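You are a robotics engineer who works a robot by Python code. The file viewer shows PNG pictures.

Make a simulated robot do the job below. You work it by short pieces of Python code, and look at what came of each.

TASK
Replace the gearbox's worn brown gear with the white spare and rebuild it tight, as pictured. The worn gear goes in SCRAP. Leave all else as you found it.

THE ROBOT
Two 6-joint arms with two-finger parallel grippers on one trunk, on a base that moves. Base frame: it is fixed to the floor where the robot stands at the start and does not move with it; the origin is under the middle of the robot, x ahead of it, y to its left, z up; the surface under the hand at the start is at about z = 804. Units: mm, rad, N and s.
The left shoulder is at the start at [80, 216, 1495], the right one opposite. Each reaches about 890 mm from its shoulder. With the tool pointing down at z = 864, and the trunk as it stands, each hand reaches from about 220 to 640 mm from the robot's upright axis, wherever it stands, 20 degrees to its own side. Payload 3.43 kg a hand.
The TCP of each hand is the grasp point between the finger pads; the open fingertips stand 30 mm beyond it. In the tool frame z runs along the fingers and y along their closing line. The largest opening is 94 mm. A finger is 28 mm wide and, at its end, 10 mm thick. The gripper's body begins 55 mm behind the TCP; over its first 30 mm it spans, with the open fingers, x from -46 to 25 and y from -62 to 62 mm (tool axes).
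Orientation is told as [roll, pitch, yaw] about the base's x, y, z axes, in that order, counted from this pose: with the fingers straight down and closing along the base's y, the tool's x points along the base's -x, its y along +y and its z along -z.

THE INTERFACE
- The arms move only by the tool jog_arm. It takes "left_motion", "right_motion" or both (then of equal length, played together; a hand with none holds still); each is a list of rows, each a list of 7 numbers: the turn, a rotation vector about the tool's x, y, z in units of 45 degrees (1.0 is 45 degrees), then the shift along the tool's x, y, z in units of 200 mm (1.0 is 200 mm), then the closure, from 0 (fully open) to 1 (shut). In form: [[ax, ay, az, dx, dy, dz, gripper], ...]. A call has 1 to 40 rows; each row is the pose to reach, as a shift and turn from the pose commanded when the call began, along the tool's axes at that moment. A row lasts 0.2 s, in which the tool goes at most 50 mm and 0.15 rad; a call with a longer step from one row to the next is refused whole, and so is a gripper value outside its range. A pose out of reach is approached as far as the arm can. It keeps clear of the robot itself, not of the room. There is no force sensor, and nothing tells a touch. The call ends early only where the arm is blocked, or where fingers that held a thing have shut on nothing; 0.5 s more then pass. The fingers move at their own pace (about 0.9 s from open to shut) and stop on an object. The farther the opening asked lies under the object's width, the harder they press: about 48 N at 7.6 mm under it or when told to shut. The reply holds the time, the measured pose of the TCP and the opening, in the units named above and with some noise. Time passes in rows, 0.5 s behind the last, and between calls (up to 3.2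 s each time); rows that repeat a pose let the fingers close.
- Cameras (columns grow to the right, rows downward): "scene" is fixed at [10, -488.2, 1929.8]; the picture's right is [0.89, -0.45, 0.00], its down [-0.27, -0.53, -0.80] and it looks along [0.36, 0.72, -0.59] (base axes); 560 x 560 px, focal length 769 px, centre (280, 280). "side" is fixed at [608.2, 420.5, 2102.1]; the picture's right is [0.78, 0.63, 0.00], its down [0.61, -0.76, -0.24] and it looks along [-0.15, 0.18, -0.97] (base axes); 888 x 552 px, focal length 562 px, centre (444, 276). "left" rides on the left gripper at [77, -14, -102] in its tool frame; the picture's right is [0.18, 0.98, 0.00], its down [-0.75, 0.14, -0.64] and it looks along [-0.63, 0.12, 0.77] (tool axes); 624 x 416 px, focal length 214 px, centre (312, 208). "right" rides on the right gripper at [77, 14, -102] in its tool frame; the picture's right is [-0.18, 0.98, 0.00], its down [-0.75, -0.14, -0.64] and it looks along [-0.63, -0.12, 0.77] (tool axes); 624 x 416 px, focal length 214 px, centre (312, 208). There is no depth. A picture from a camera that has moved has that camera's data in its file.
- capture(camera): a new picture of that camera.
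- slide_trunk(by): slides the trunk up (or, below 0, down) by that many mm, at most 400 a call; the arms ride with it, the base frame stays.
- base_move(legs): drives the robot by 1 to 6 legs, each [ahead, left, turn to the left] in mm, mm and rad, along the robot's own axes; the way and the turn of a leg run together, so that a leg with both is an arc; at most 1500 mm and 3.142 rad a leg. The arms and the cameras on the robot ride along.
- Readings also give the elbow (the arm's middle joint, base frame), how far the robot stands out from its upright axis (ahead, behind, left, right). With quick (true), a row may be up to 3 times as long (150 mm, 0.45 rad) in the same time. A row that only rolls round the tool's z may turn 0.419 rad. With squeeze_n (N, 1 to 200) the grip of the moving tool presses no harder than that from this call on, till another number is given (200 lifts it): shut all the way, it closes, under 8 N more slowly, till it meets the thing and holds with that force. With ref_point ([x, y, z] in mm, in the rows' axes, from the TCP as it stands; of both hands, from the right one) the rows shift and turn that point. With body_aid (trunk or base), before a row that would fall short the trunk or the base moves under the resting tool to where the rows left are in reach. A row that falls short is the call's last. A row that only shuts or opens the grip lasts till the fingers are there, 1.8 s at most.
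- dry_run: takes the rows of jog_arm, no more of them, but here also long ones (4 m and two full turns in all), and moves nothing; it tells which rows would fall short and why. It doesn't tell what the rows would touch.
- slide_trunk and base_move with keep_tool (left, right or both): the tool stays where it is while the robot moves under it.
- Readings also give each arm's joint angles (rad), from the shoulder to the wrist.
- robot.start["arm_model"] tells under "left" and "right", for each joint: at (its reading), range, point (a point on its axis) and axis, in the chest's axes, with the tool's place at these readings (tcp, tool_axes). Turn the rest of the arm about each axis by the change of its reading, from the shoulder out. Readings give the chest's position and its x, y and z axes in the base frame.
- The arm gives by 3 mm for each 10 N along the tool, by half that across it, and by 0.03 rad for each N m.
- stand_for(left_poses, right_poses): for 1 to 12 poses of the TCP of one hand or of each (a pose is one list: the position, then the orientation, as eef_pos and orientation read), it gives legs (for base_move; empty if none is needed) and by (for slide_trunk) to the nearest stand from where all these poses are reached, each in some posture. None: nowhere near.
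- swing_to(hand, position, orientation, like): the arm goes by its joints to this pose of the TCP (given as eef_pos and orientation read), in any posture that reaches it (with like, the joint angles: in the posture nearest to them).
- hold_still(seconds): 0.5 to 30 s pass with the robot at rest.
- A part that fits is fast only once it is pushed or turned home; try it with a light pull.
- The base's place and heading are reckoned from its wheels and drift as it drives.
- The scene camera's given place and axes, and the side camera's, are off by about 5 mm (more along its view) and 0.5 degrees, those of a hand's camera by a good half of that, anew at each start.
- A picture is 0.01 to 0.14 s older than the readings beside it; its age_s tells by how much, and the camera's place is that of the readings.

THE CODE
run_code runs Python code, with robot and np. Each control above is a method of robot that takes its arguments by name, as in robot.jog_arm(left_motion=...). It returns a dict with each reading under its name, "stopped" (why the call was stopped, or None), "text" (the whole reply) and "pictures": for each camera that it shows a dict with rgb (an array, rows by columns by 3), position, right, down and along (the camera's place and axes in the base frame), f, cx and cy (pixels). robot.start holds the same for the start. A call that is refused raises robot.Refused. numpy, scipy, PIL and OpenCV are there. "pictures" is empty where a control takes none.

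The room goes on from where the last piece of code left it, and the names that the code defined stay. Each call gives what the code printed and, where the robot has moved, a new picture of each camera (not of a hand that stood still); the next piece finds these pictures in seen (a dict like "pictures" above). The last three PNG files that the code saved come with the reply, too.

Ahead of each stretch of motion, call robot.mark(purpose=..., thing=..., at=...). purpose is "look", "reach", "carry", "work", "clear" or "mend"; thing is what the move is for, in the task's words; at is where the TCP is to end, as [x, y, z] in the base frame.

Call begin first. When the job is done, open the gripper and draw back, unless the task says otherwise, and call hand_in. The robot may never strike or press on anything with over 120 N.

Request:
begin()

```text
The code runs in /workdir/runs/start0.
time: 0.0
left_eef_pos: [386.6, 454.2, 1029.7]
left_orientation: [0.0, 0.002, 0.001]
left_gripper_width: 94.0
left_joint angles: [0.661, 0.129, 0.0, 1.859, 0.0, -1.986, -0.661]
left_elbow: [143.5, 268.4, 1142.3]
right_eef_pos: [549.6, 63.6, 1120.7]
right_orientation: [0.003, 0.001, -0.001]
right_gripper_width: 94.0
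right_joint angles: [-0.538, 0.627, 0.0, 1.386, 0.0, -2.011, 0.538]
right_elbow: [287.1, -92.2, 1222.2]
trunk travel left (down, up): [-827.0, 13.0]
robot x, y, heading: [0.1, -1.9, -0.004]
stands out: [603.0, 332.0, 517.0, 311.0]
chest position: [0.2, 0.2, 1494.8]
chest axes: [[1.0, 0.0, -0.0002], [0.0, 1.0, -0.0001], [0.0002, 0.0001, 1.0]]
at 0 s; pictures: scene, right, left, side
```

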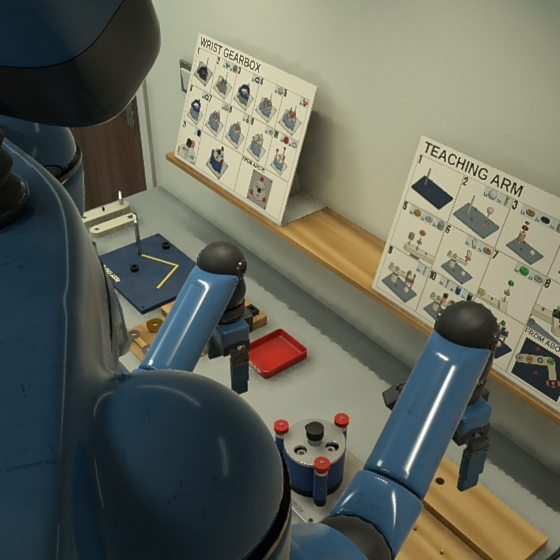

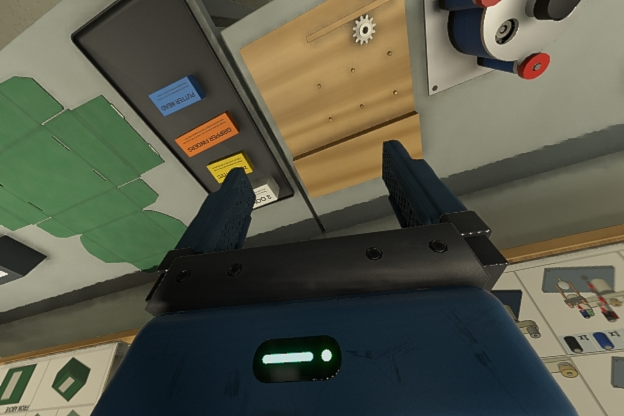

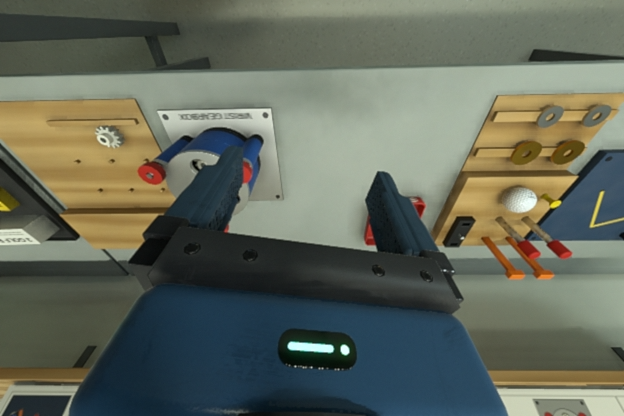

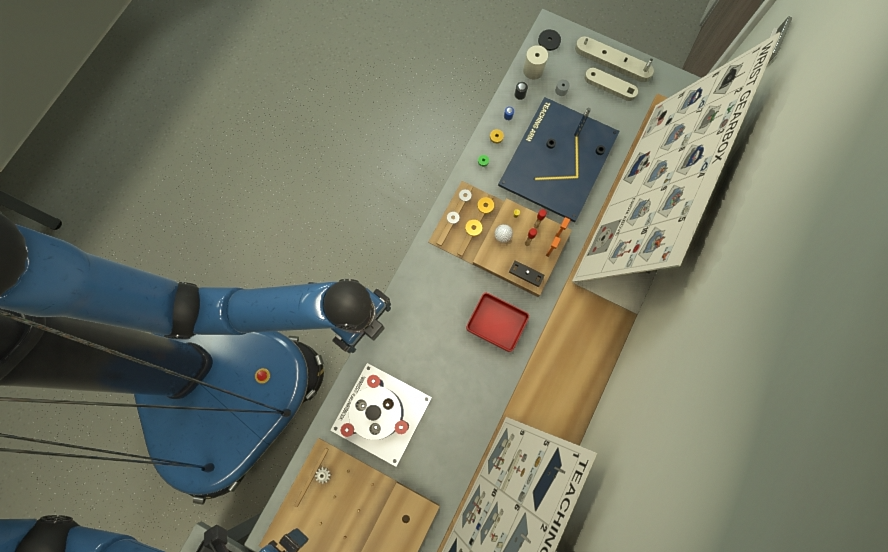

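```python
from PIL import Image
import cv2
print(robot.start.keys())
print(robot.start['arm_model'])
P={}
for c in ['scene','side','left','right']:
    r=robot.capture(camera=c)
    P[c]=r['pictures'][c]
    print(c,{k:(v if k!='rgb' else v.shape) for k,v in P[c].items()})
def crop(p,box,s,name):
    im=p['rgb'] if isinstance(p,dict) else p
    im=Image.fromarray(np.asarray(im).astype(np.uint8)).crop(box)
    im=im.resize((int(im.width*s),int(im.height*s)),Image.BICUBIC)
    im.save(name)
crop(P['scene'],(160,20,330,235),5,'a.png')
crop(P['side'],(560,10,800,300),4,'b.png')
crop(P['side'],(260,340,460,552),5,'c.png')
```

```text
dict_keys(['stopped', 'text', 'time', 'left_eef_pos', 'left_orientation', 'left_gripper_width', 'left_joint angles', 'left_elbow', 'right_eef_pos', 'right_orientation', 'right_gripper_width', 'right_joint angles', 'right_elbow', 'trunk travel left (down, up)', 'robot x, y, heading', 'stands out', 'chest position', 'chest axes', 'pictures', 'arm_model'])
{'left': {'at': [0.66183, 0.12828, 0.0, 1.85825, 0.0, -1.98653, -0.66165], 'range': [[-1.8675, 1.8675], [-1.15192, 2.16421], [0.0, 0.0], [0.03491, 2.56563], [-2.86234, 2.86234], [-2.00713, 2.00713], [-3.00197, 3.00197]], 'point': [[79.6, 215.4, 102.1], [79.7, 215.5, 0.3], [90.7, 224.0, -107.6], [145.3, 266.6, -354.5], [230.4, 332.9, -347.2], [386.2, 454.2, -260.0], [386.3, 454.3, -330.0]], 'axis': [[-0.0002, -0.0001, 1.0], [0.6145, -0.7889, 0.0], [0.0, 0.0, 0.0], [0.6145, -0.7889, 0.0], [-0.7216, -0.5621, -0.4041], [0.6145, -0.7889, 0.0001], [-0.0002, -0.0001, 1.0]], 'slides': [False, False, False, False, False, False, False], 'tcp': [386.3, 454.3, -465.0], 'tool_axes': [[-1.0, -0.0001, -0.0002], [-0.0001, 1.0, 0.0001], [0.0002, 0.0001, -1.0]]}, 'right': {'at': [-0.53686, 0.62745, 0.0, 1.38544, -0.00017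, -2.00992, 0.53669], 'range': [[-1.8675, 1.8675], [-1.15192, 2.16421], [0.0, 0.0], [0.03491, 2.56563], [-2.86234, 2.86234], [-2.00713, 2.00713], [-3.00197, 3.00197]], 'point': [[79.6, -215.8, 102.1], [79.7, -215.8, 0.2], [134.5, -183.1, -87.8], [288.3, -91.6, -271.4], [380.9, -36.6, -261.4], [548.6, 63.2, -168.9], [548.8, 63.3, -238.9]], 'axis': [[0.0002, 0.0001, -1.0], [0.5114, -0.8593, 0.0], [0.0, 0.0, 0.0], [0.5114, -0.8593, 0.0], [0.7766, 0.4622, 0.428], [0.5113, -0.8594, 0.0001], [0.0027, 0.0015, -1.0]], 'slides': [False, False, False, False, False, False, False], 'tcp': [549.1, 63.5, -373.9], 'tool_axes': [[-1.0, 0.0, -0.0027], [0.0, 1.0, 0.0015], [0.0027, 0.0015, -1.0]]}}
scene {'position': array([  10. , -488.2, 1929.8]), 'right': array([ 0.8924, -0.4513,  0.    ]), 'down': array([-0.2682, -0.5303, -0.8042]), 'along': array([ 0.363 ,  0.7177, -0.5943]), 'f': 769.3, 'cx': 280.0, 'cy': 280.0, 'age_s': 0.108, 'rgb': (560, 560, 3)}
side {'position': array([ 608.2,  420.5, 2102.1]), 'right': array([0.777 , 0.6295, 0.    ]), 'down': array([ 0.6117, -0.7551, -0.2359]), 'along': array([-0.1485,  0.1833, -0.9718]), 'f': 561.8, 'cx': 444.0, 'cy': 276.0, 'age_s': 0.127, 'rgb': (552, 888, 3)}
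left {'position': array([ 308.3,  439. , 1131. ]), 'right': array([-1.846e-01,  9.828e-01, -8.000e-04]), 'down': array([0.7542, 0.1422, 0.641 ]), 'along': array([ 0.6301,  0.1178, -0.7676]), 'f': 214.1, 'cx': 312.0, 'cy': 208.0, 'age_s': 0.121, 'rgb': (416, 624, 3)}
right {'position': array([ 472.2,   78. , 1221.7]), 'right': array([0.1849, 0.9828, 0.0012]), 'down': array([ 0.7525, -0.1423,  0.6429]), 'along': array([ 0.6321, -0.1179, -0.7659]), 'f': 214.1, 'cx': 312.0, 'cy': 208.0, 'age_s': 0.105, 'rgb': (416, 624, 3)}
at 0 s; pictures: a.png, b.png, c.png
```

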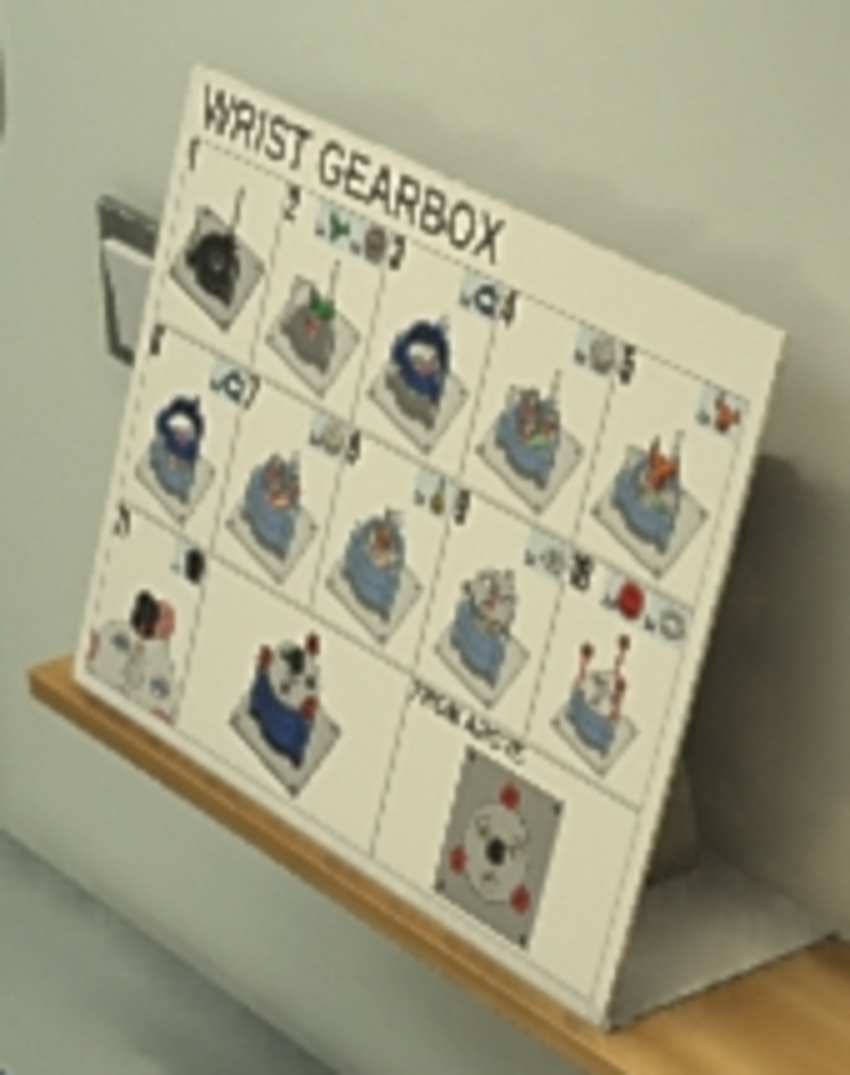

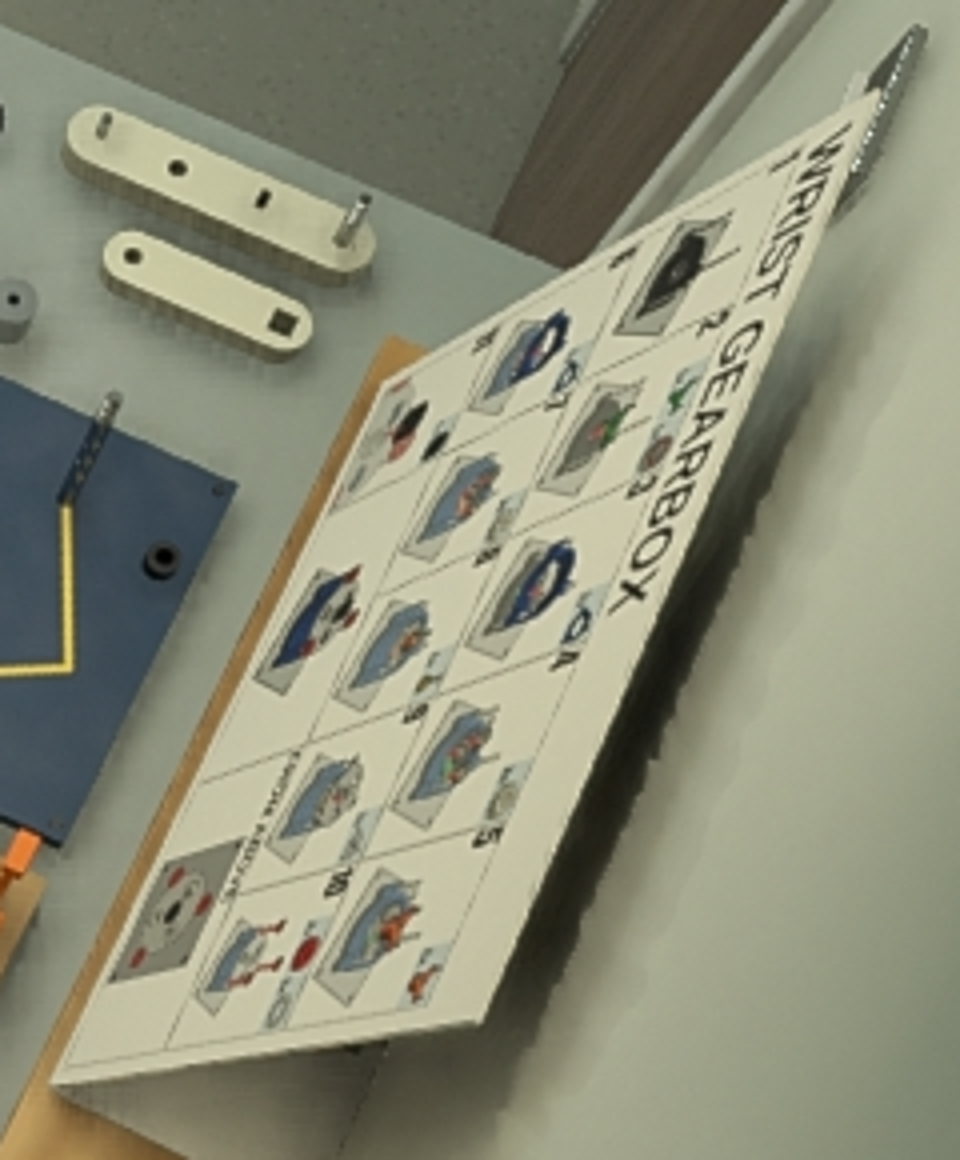

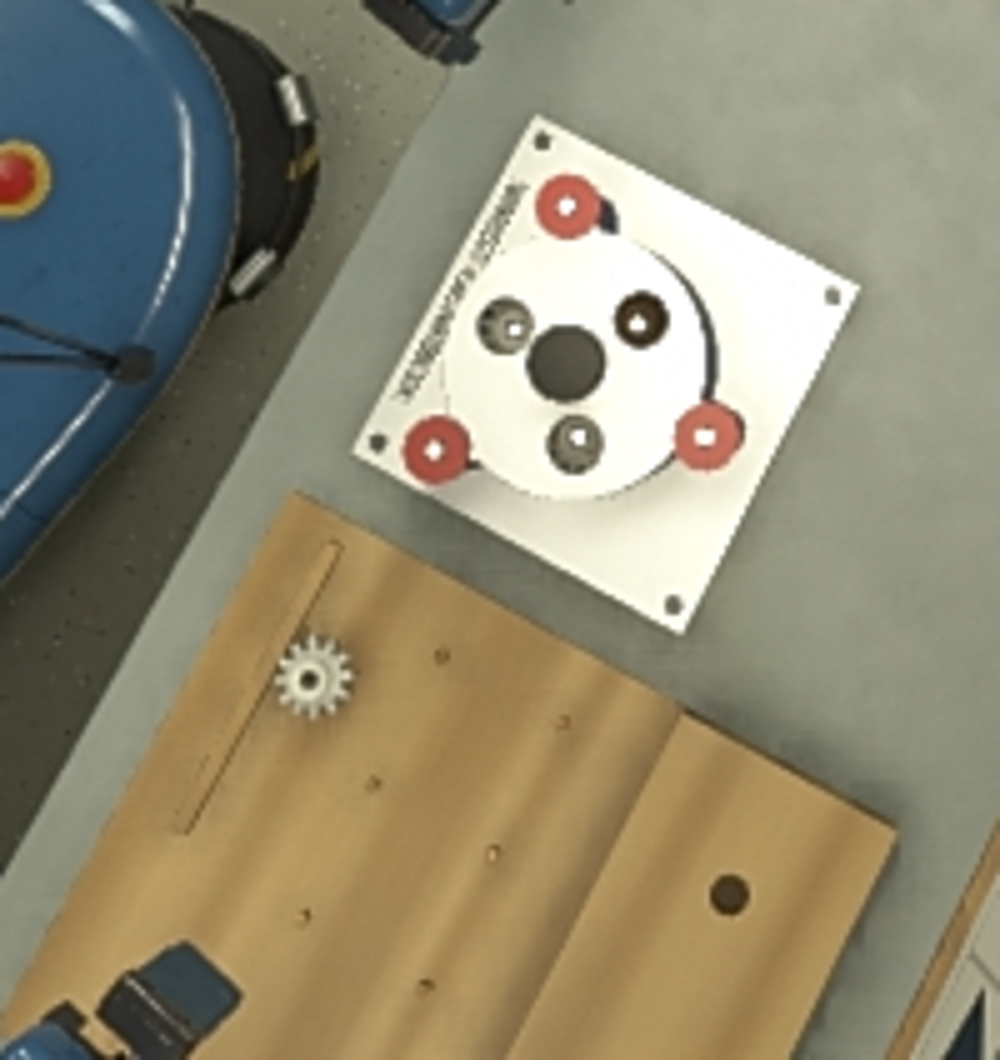

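```python
import time
def avg(c,n=12):
    ims=[]
    for i in range(n):
        p=robot.capture(camera=c)['pictures'][c]
        ims.append(p['rgb'].astype(np.float32))
    q=dict(p); q['rgb']=np.clip(np.mean(ims,0),0,255).astype(np.uint8); q['f32']=np.mean(ims,0); q['sd']=np.std(ims,0).mean()
    return q
t=time.time()
A0={c:avg(c,8) for c in ['scene','side','left','right']}
print(time.time()-t,[A0[c]['sd'] for c in A0])
def rect(p,quad,W,H,name):
    M=cv2.getPerspectiveTransform(np.float32(quad),np.float32([[0,0],[W,0],[W,H],[0,H]]))
    o=cv2.warpPerspective(p['rgb'],M,(W,H),flags=cv2.INTER_LANCZOS4)
    Image.fromarray(o).save(name)
rect(A0['scene'],[(160+193/5,20+65/5),(160+786/5,20+331/5),(160+605/5,20+1025/5),(160+75/5,20+684/5)],1200,1000,'a.png')
rect(A0['side'],[(560+878/4,10+90/4),(560+483/4,10+1020/4),(560+52/4,10+1084/4),(560+383/4,10+380/4)],1200,1000,'b.png')
crop(A0['scene'],(240,390,400,550),7,'c.png')
print(robot.capture(camera='side')['time'])
```

```text
8.226146221160889 [np.float32(0.6915365), np.float32(0.70307696), np.float32(3.2742407), np.float32(4.309866)]
Traceback (most recent call last):
  File "code2", line 20, in <module>
    print(robot.capture(camera='side')['time'])
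          ~~~~~~~~~~~~~~~~~~~~~~~~~~~~^^^^^^^^
KeyError: 'time'
at 0 s; pictures: a.png, b.png, c.png
```

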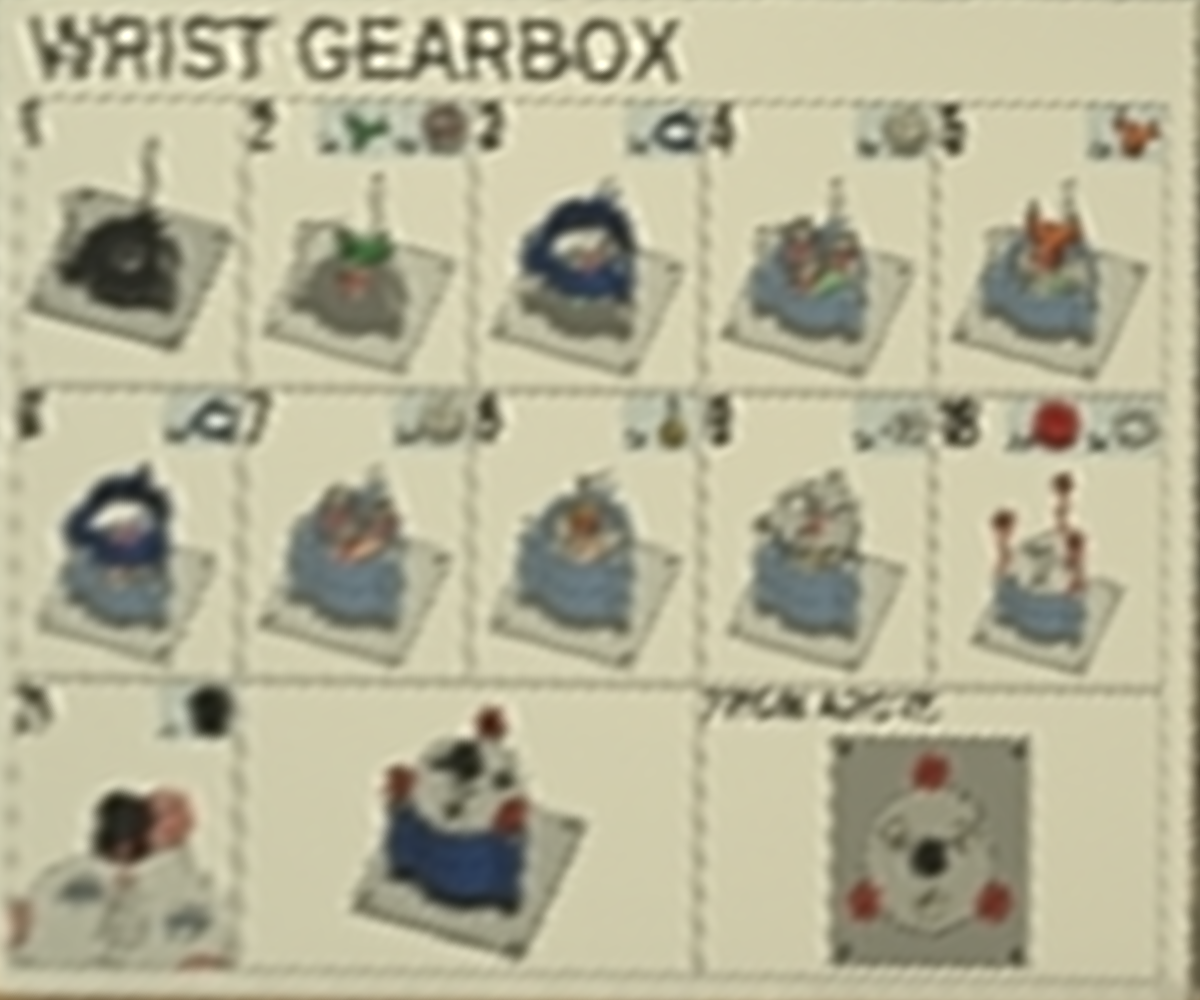

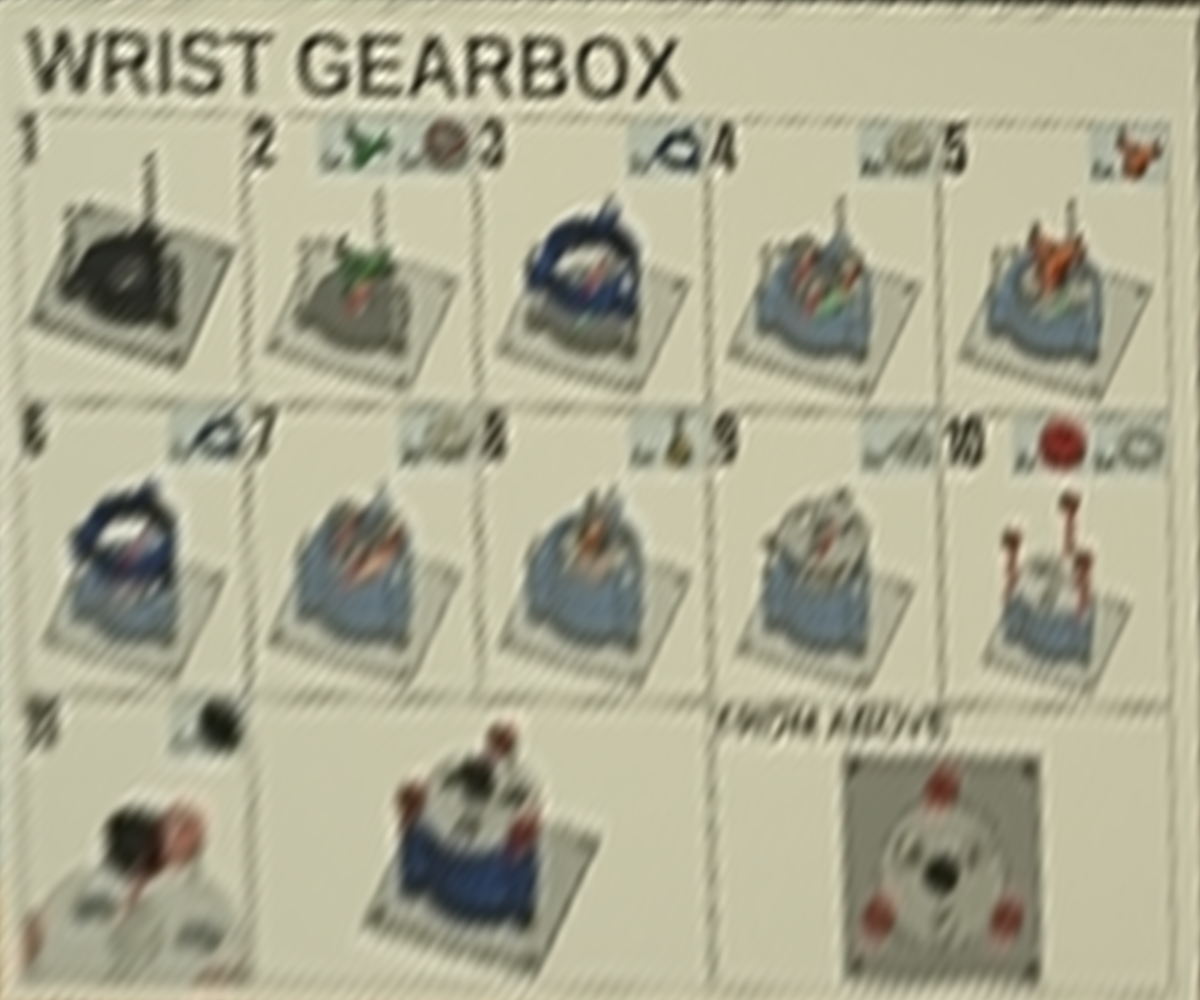

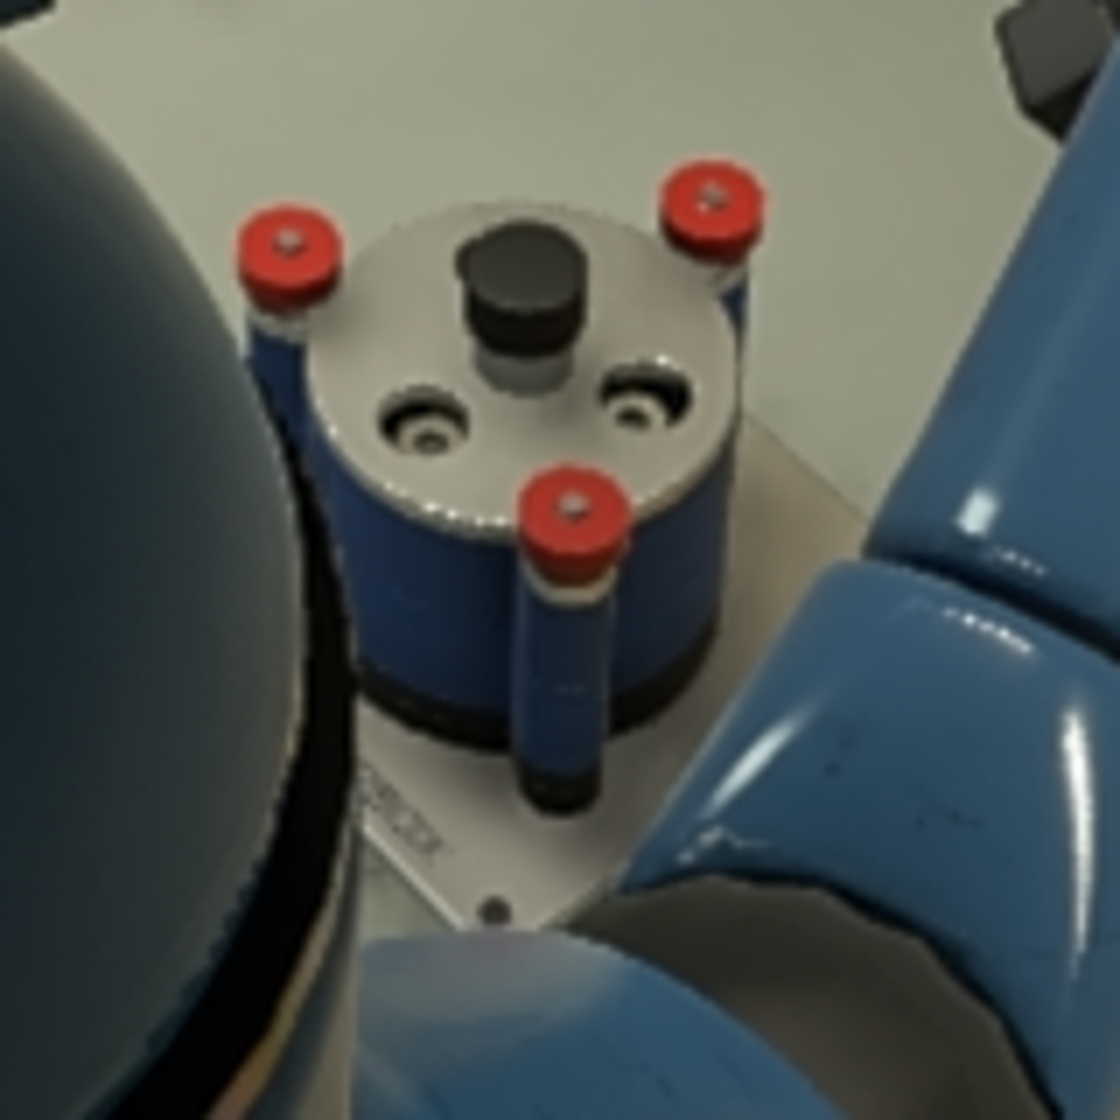

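```python
crop(A0['right'],(400,0,624,120),6,'a.png')
crop(A0['left'],(0,80,300,260),4.5,'b.png')
crop(A0['scene'],(230,310,330,390),10,'c.png')
```

```text
at 0 s; pictures: a.png, b.png, c.png
```

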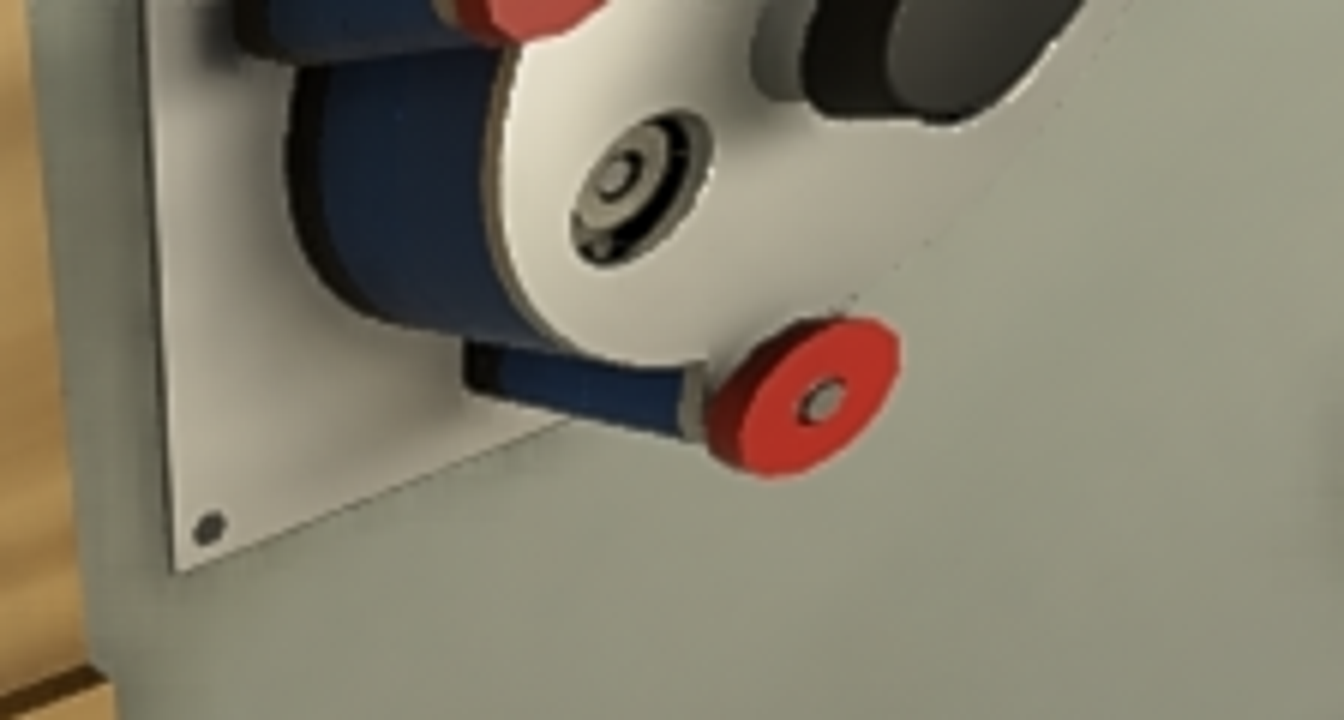

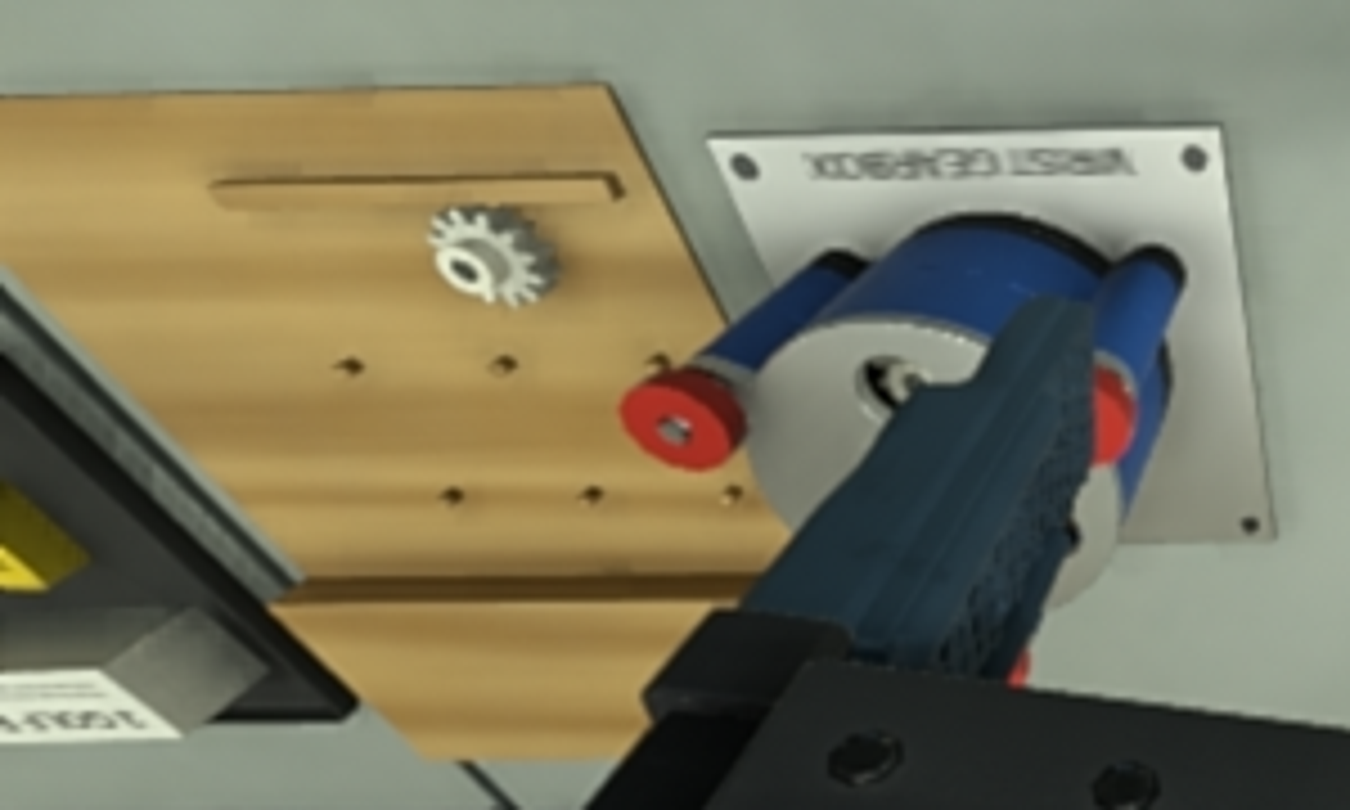

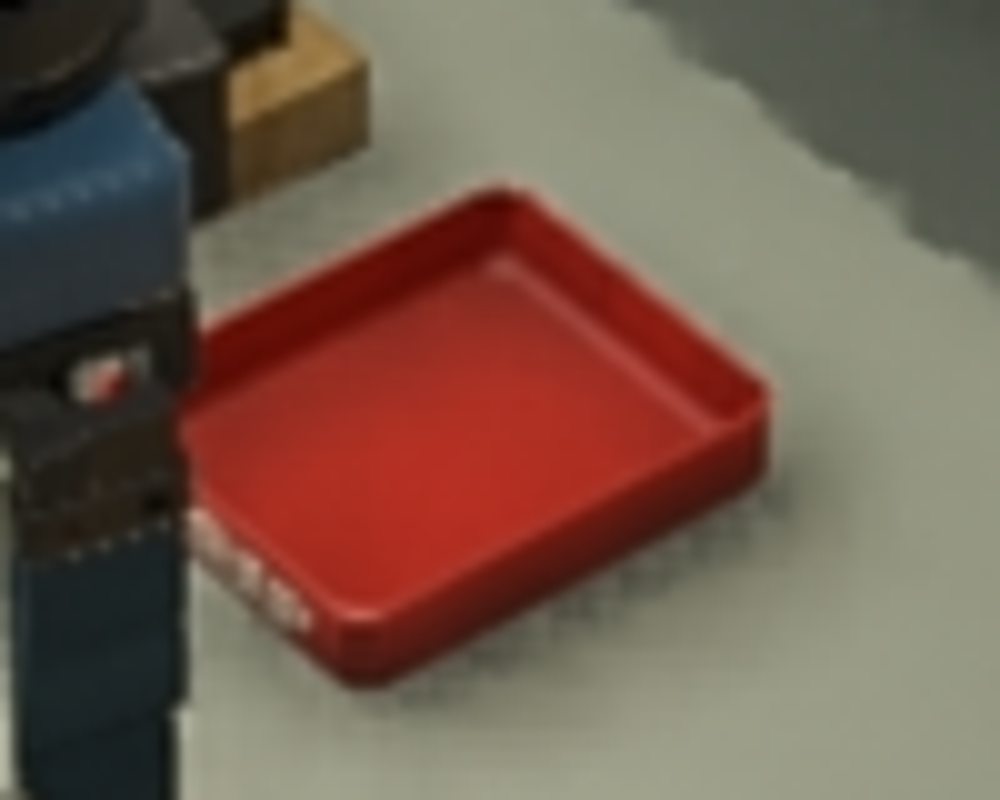

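```python
from scipy.spatial.transform import Rotation as Rot
np.set_printoptions(precision=2,suppress=True,linewidth=160)
def ray(p,u,v):
    d=p['along']+p['right']*(u-p['cx'])/p['f']+p['down']*(v-p['cy'])/p['f']
    return np.array(p['position'],float),d/np.linalg.norm(d)
def proj(p,X):
    d=np.asarray(X,float)-p['position']
    z=d@p['along']
    return np.stack([p['cx']+p['f']*(d@p['right'])/z,p['cy']+p['f']*(d@p['down'])/z],-1)
def tri(obs):
    A=np.zeros((3,3));b=np.zeros(3)
    for p,u,v in obs:
        o,d=ray(p,u,v);M=np.eye(3)-np.outer(d,d);A+=M;b+=M@o
    X=np.linalg.solve(A,b)
    return X,[proj(p,X)-[u,v] for p,u,v in obs]
def onz(p,u,v,z):
    o,d=ray(p,u,v);return o+d*(z-o[2])/d[2]
sd=lambda x,y:(A0['side'],260+x/5,340+y/5)
sc=lambda x,y:(A0['scene'],240+x/7,390+y/7)
lf=lambda x,y:(A0['left'],x/4.5,80+y/4.5)
rt=lambda x,y:(A0['right'],400+x/6,y/6)
O={'A':[sd(435,450),sc(573,505),lf(675,430)],'B':[sd(567,206),sc(290,240)],'C':[sd(705,437),sc(712,196),rt(823,400)],
'knob':[sd(566,364),sc(527,268)],
'h1':[sd(378,442),sc(495,912),lf(744,167)],'h2':[sd(542,141),lf(1194,158)],'h3':[sd(833,296),lf(1250,525)],'h4':[sd(673,605),rt(209,528)],
'spare':[sd(309,680),lf(463,270),(A0['right'],364,28)]}
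for k,o in O.items(): print(k,*tri(o))
for n,(x,y) in {'p1':(442,656),'p2':(374,783),'p3':(304,916),'p4':(563,722),'p5':(494,853),'p6':(426,986),'hole':(729,895),'rail1':(336,545),'rail2':(182,830),'bc1':(293,490),'bc2':(683,710),'bc3':(897,828)}.items():
    print(n,onz(*sd(x,y),812))
print('tray',onz(A0['side'],498,322,810))
```

```text
A [475.93 265.16 896.3 ] [array([0.11, 0.99]), array([ 2.19, -3.96]), array([-0.7 , -6.89])]
B [450.45 376.15 886.39] [array([-0.05, -0.15]), array([ 0.21, -0.01])]
C [557.35 341.87 897.31] [array([ 0.04, -0.58]), array([ 0.48, -5.04]), array([-8.29, -2.39])]
knob [493.94 327.66 901.49] [array([-0.09, -0.32]), array([0.41, 0.  ])]
h1 [442.57 237.34 787.75] [array([0.32, 1.32]), array([ 2.51, -3.41]), array([-0.35, -6.44])]
h2 [413.33 389.29 810.11] [array([ 0.45, -0.32]), array([-0.81, -0.36])]
h3 [559.6  419.12 805.92] [array([ 0.27, -0.3 ]), array([-0.45, -0.1 ])]
h4 [589.01 271.64 806.91] [array([-0.04, -0.1 ]), array([-0.07,  0.19])]
spare [488.06 152.4  820.42] [array([ 0.93, -0.45]), array([-2.76, -2.22]), array([0.43, 1.95])]
p1 [524.73 192.56 812.  ]
p2 [536.28 135.   812.  ]
p3 [548.55  76.26 812.  ]
p4 [583.43 205.17 812.  ]
p5 [595.06 146.3  812.  ]
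p6 [607.31  88.3  812.  ]
hole [684.19 196.9  812.  ]
rail1 [457.91 198.04 812.  ]
rail2 [484.78  68.84 812.  ]
bc1 [427.62 203.44 812.  ]
bc2 [620.68 241.68 812.  ]
bc3 [723.09 262.95 812.  ]
tray [577.26 657.74 810.  ]
at 0 s; pictures: none, as the robot has not moved
```

```python
R0=np.diag([-1.,1,-1])
def Rof(o): return Rot.from_euler('xyz',o).as_matrix()@R0
def eul(R): return Rot.from_matrix(R@R0).as_euler('xyz')
def camR(p): return np.stack([p['right'],p['down'],p['along']],1)
np.set_printoptions(precision=4)
for h in ['left','right']:
    s=robot.start; p=s['pictures'][h]
    R=Rof(s[h+'_orientation']); t=np.array(s[h+'_eef_pos'])
    print(h,t,s[h+'_orientation'],R.T@(p['position']-t)); print((R.T@camR(p)).T)
for i in range(6):
    r=robot.capture(camera='left'); p=r['pictures']['left']; print(p['position'],p['right'],p['along'])
print(r.keys(), r['text'])
crop(A0['left'],(100,120,500,330),3.4,'a.png')
crop(A0['right'],(220,0,440,210),5,'b.png')
crop(A0['side'],(420,170,590,310),7,'c.png')
```

```text
left [ 386.6  454.2 1029.7] [0.0, 0.002, 0.001] [  78.5176  -15.1217 -101.1432]
[[ 0.1836  0.983   0.0012]
 [-0.7531  0.1414 -0.6425]
 [-0.6318  0.1172  0.7663]]
right [ 549.6   63.6 1120.7] [0.003, 0.001, -0.001] [  77.5153   14.6253 -100.8791]
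[[-0.1839  0.983   0.0016]
 [-0.752  -0.1396 -0.6441]
 [-0.633  -0.1196  0.7649]]
[ 308.3  439.  1131. ] [-0.1846  0.9828 -0.0008] [ 0.6301  0.1178 -0.7676]
[ 308.3  439.  1131. ] [-0.1846  0.9828 -0.0008] [ 0.6301  0.1178 -0.7676]
[ 308.3  439.  1131. ] [-0.1846  0.9828 -0.0008] [ 0.6301  0.1178 -0.7676]
[ 308.3  439.  1131. ] [-0.1846  0.9828 -0.0008] [ 0.6301  0.1178 -0.7676]
[ 308.3  439.  1131. ] [-0.1846  0.9828 -0.0008] [ 0.6301  0.1178 -0.7676]
[ 308.3  439.  1131. ] [-0.1846  0.9828 -0.0008] [ 0.6301  0.1178 -0.7676]
dict_keys(['stopped', 'text', 'taken', 'pictures']) taken
at 0 s; pictures: a.png, b.png, c.png
```

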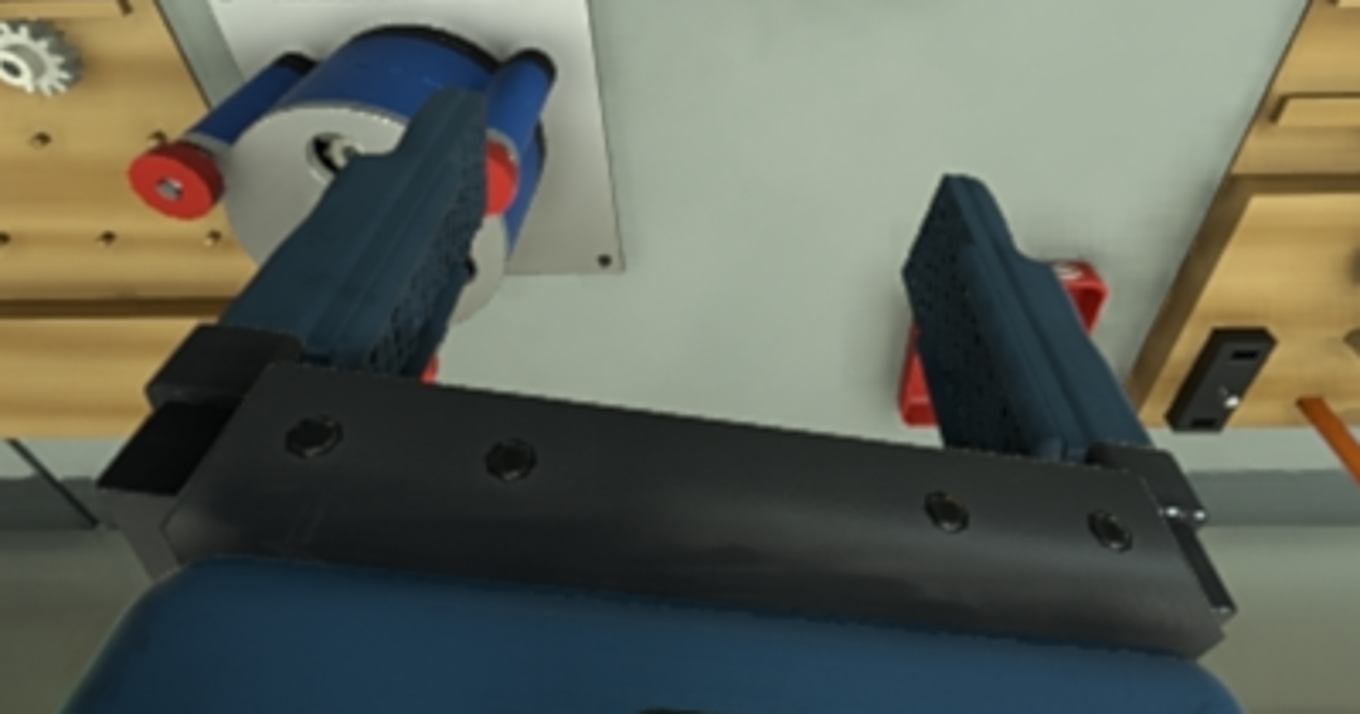

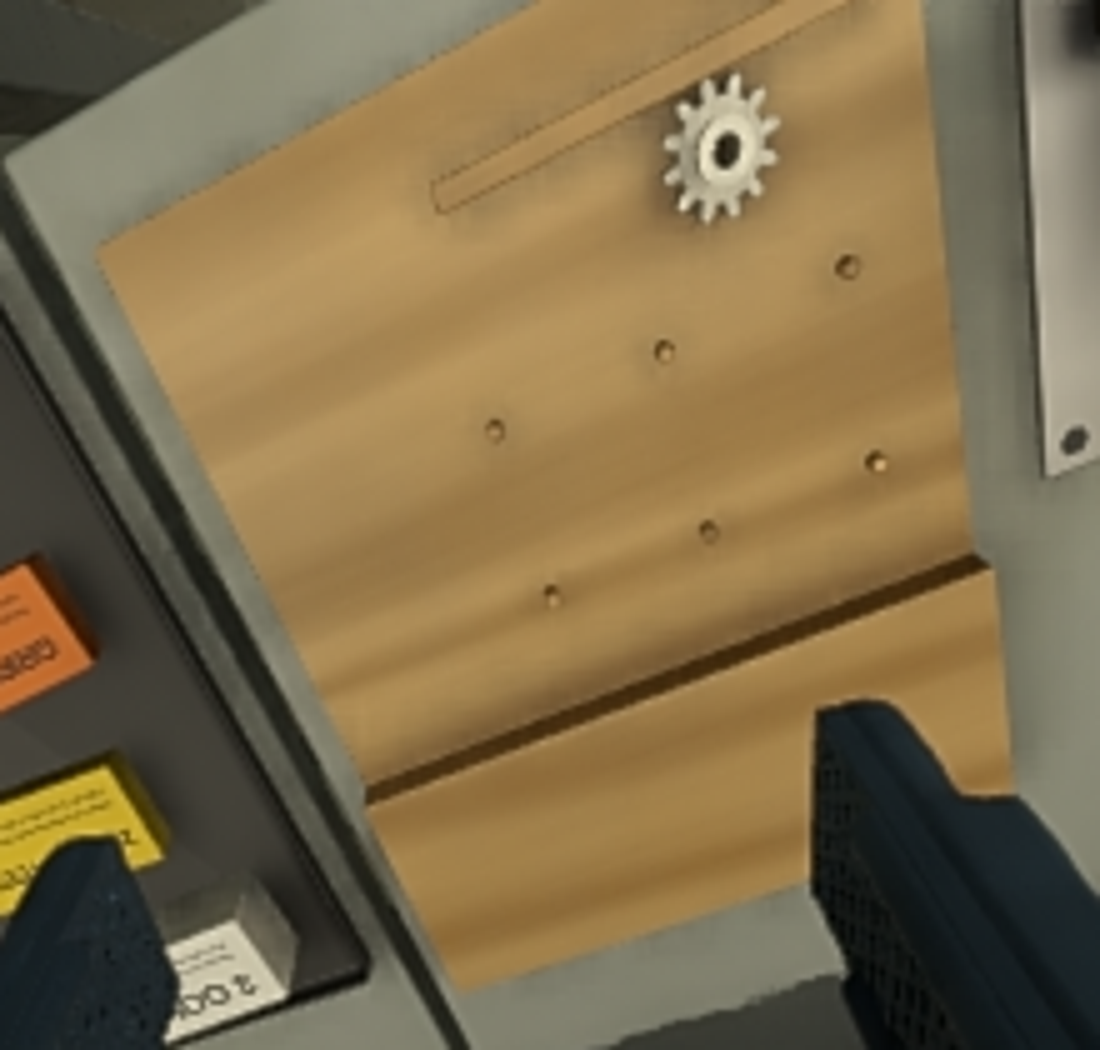

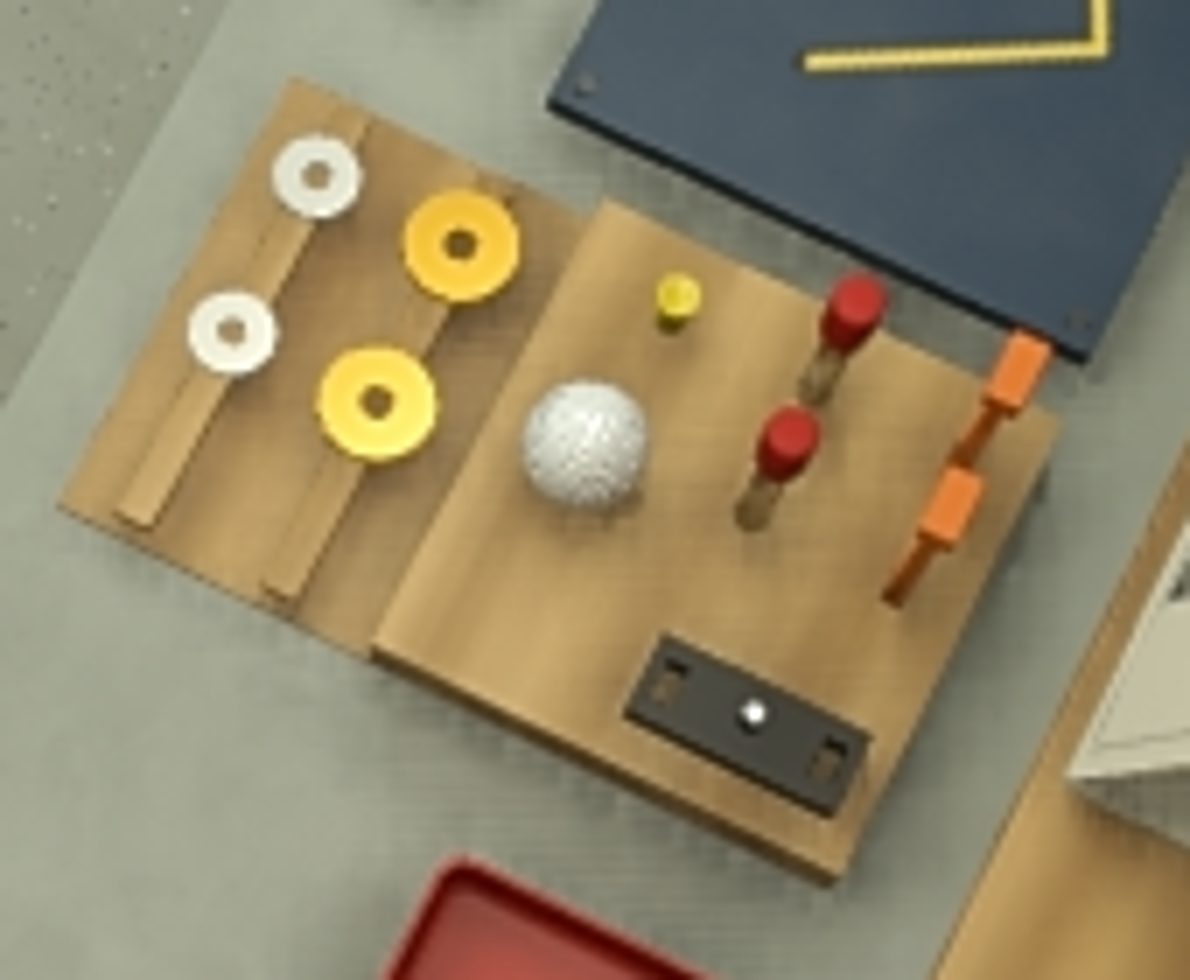

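```python
np.set_printoptions(precision=2)
CMD={'left':dict(p=np.array([386.5,454.4,1029.8]),R=Rof([0,0,0]),w=94.),
     'right':dict(p=np.array([549.3,63.7,1120.9]),R=Rof([0,0,0]),w=94.)}
LOG=[];VIEWS={}
def RY(yaw): return Rof([0,0,yaw])
def rows_of(h,poses):
    c=CMD[h];rows=[]
    for p,R,w in poses:
        rv=Rot.from_matrix(c['R'].T@R).as_rotvec()
        rows.append([*(rv/(np.pi/4)),*(c['R'].T@(np.array(p,float)-c['p'])/200),float(np.clip(1-w/94,0,1))])
    return [[float(x) for x in r] for r in rows]
def path(h,wps,start=None):
    # wps: dicts with p,R,w, v (mm a row), a (rad a row)
    c=start or CMD[h];p0,Ra,w0=c['p'],c['R'],c['w'];out=[]
    for q in wps:
        p1=np.array(q.get('p',p0),float);Rb=q.get('R',Ra);w1=q.get('w',w0)
        rv=Rot.from_matrix(Ra.T@Rb).as_rotvec()
        n=max(q.get('n',1),int(np.ceil(np.linalg.norm(p1-p0)/q.get('v',40))),int(np.ceil(np.linalg.norm(rv)/q.get('a',0.145))))
        for i in range(1,n+1):
            s=i/n
            out.append((p0+(p1-p0)*s,Ra@Rot.from_rotvec(rv*s).as_matrix(),w1))
        p0,Ra,w0=p1,Rb,w1
    return out
def report(h,r):
    c=CMD[h]
    print(f"t={r['time']} stop={r['stopped']} pos={np.array(r[h+'_eef_pos'])} err={np.array(r[h+'_eef_pos'])-c['p']} rot_err(mrad)={1000*Rot.from_matrix(Rof(r[h+'_orientation'])@c['R'].T).as_rotvec()} yaw={r[h+'_orientation'][2]} w={r[h+'_gripper_width']} q={r[h+'_joint angles']} chest={r['chest position']}")
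def play(h,poses,**kw):
    global last
    r=robot.jog_arm(**{h+'_motion':rows_of(h,poses)},**kw)
    p,R,w=poses[-1];CMD[h]=dict(p=np.array(p,float),R=R,w=w)
    last=r;LOG.append((h,dict(CMD[h]),{k:v for k,v in r.items() if k!='pictures'}))
    report(h,r)
    if r['stopped']: print(r['text'])
    return r
def go(wps,h='left',**kw): return play(h,path(h,wps),**kw)
def dry(wps,h='left'):
    print(robot.dry_run(**{h+'_motion':rows_of(h,path(h,wps))})['text'])
def view(name,h='left',n=6):
    v=avg(h,n); v['cam']=h
    if h in CMD:
        v['cmd']=dict(CMD[h]); v['tp']=np.array(last[h+'_eef_pos']); v['tR']=Rof(last[h+'_orientation']); v['w']=last[h+'_gripper_width']; v['q']=last[h+'_joint angles']
    VIEWS[name]=v; return v
for c in A0:
    v=A0[c];v['cam']=c;VIEWS[c+'0']=v
    if c in CMD:
        v['cmd']=dict(CMD[c]); v['tp']=np.array(robot.start[c+'_eef_pos']); v['tR']=Rof(robot.start[c+'_orientation']); v['w']=94; v['q']=robot.start[c+'_joint angles']
w=[dict(p=[497,328,975],R=RY(0.2),w=50)]
dry(w)
robot.mark(purpose='reach',thing='gearbox knob',at=[497,328,975])
r=go(w)
print(r['text'], r['pictures'].keys())
v=view('L1')
print(v['tR'].T@(v['position']-v['tp']),v['position'],r['pictures'].get('left',{}).get('position'))
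crop(v,(190,60,450,260),5,'a.png')
```

```text
every row is in reach
t=1.6 stop=None pos=[495.4 326.8 975.7] err=[-1.6 -1.2  0.7] rot_err(mrad)=[ 0.2  -0.98  4.  ] yaw=0.204 w=49.8 q=[0.26, 0.209, 0.0, 1.578, 0.0, -1.785, -0.056] chest=[0.3, 0.1, 1494.8]
time: 1.6
left_eef_pos: [495.4, 326.8, 975.7]
left_orientation: [0.0, -0.001, 0.204]
left_gripper_width: 49.8
left_joint angles: [0.26, 0.209, 0.0, 1.578, 0.0, -1.785, -0.056]
left_elbow: [186.3, 243.5, 1149.8]
right_eef_pos: [550.0, 63.6, 1120.3]
right_orientation: [0.003, 0.001, -0.001]
right_gripper_width: 94.0
right_joint angles: [-0.538, 0.628, 0.0, 1.382, 0.0, -2.009, 0.538]
right_elbow: [285.4, -90.5, 1224.6]
left joints allow a turn about the tool's z of: [2.793, -2.967]
trunk travel left (down, up): [-827.0, 13.0]
robot x, y, heading: [0.1, -1.9, -0.004]
stands out: [603.0, 332.0, 378.0, 311.0]
chest position: [0.3, 0.1, 1494.8]
chest axes: [[1.0, 0.0, -0.0003], [0.0, 1.0, -0.0001], [0.0003, 0.0001, 1.0]] dict_keys([])
[  78.72  -15.25 -100.28] [ 421.3  295.9 1075.9] None
at 2 s; pictures: scene, left, side, a.png
```

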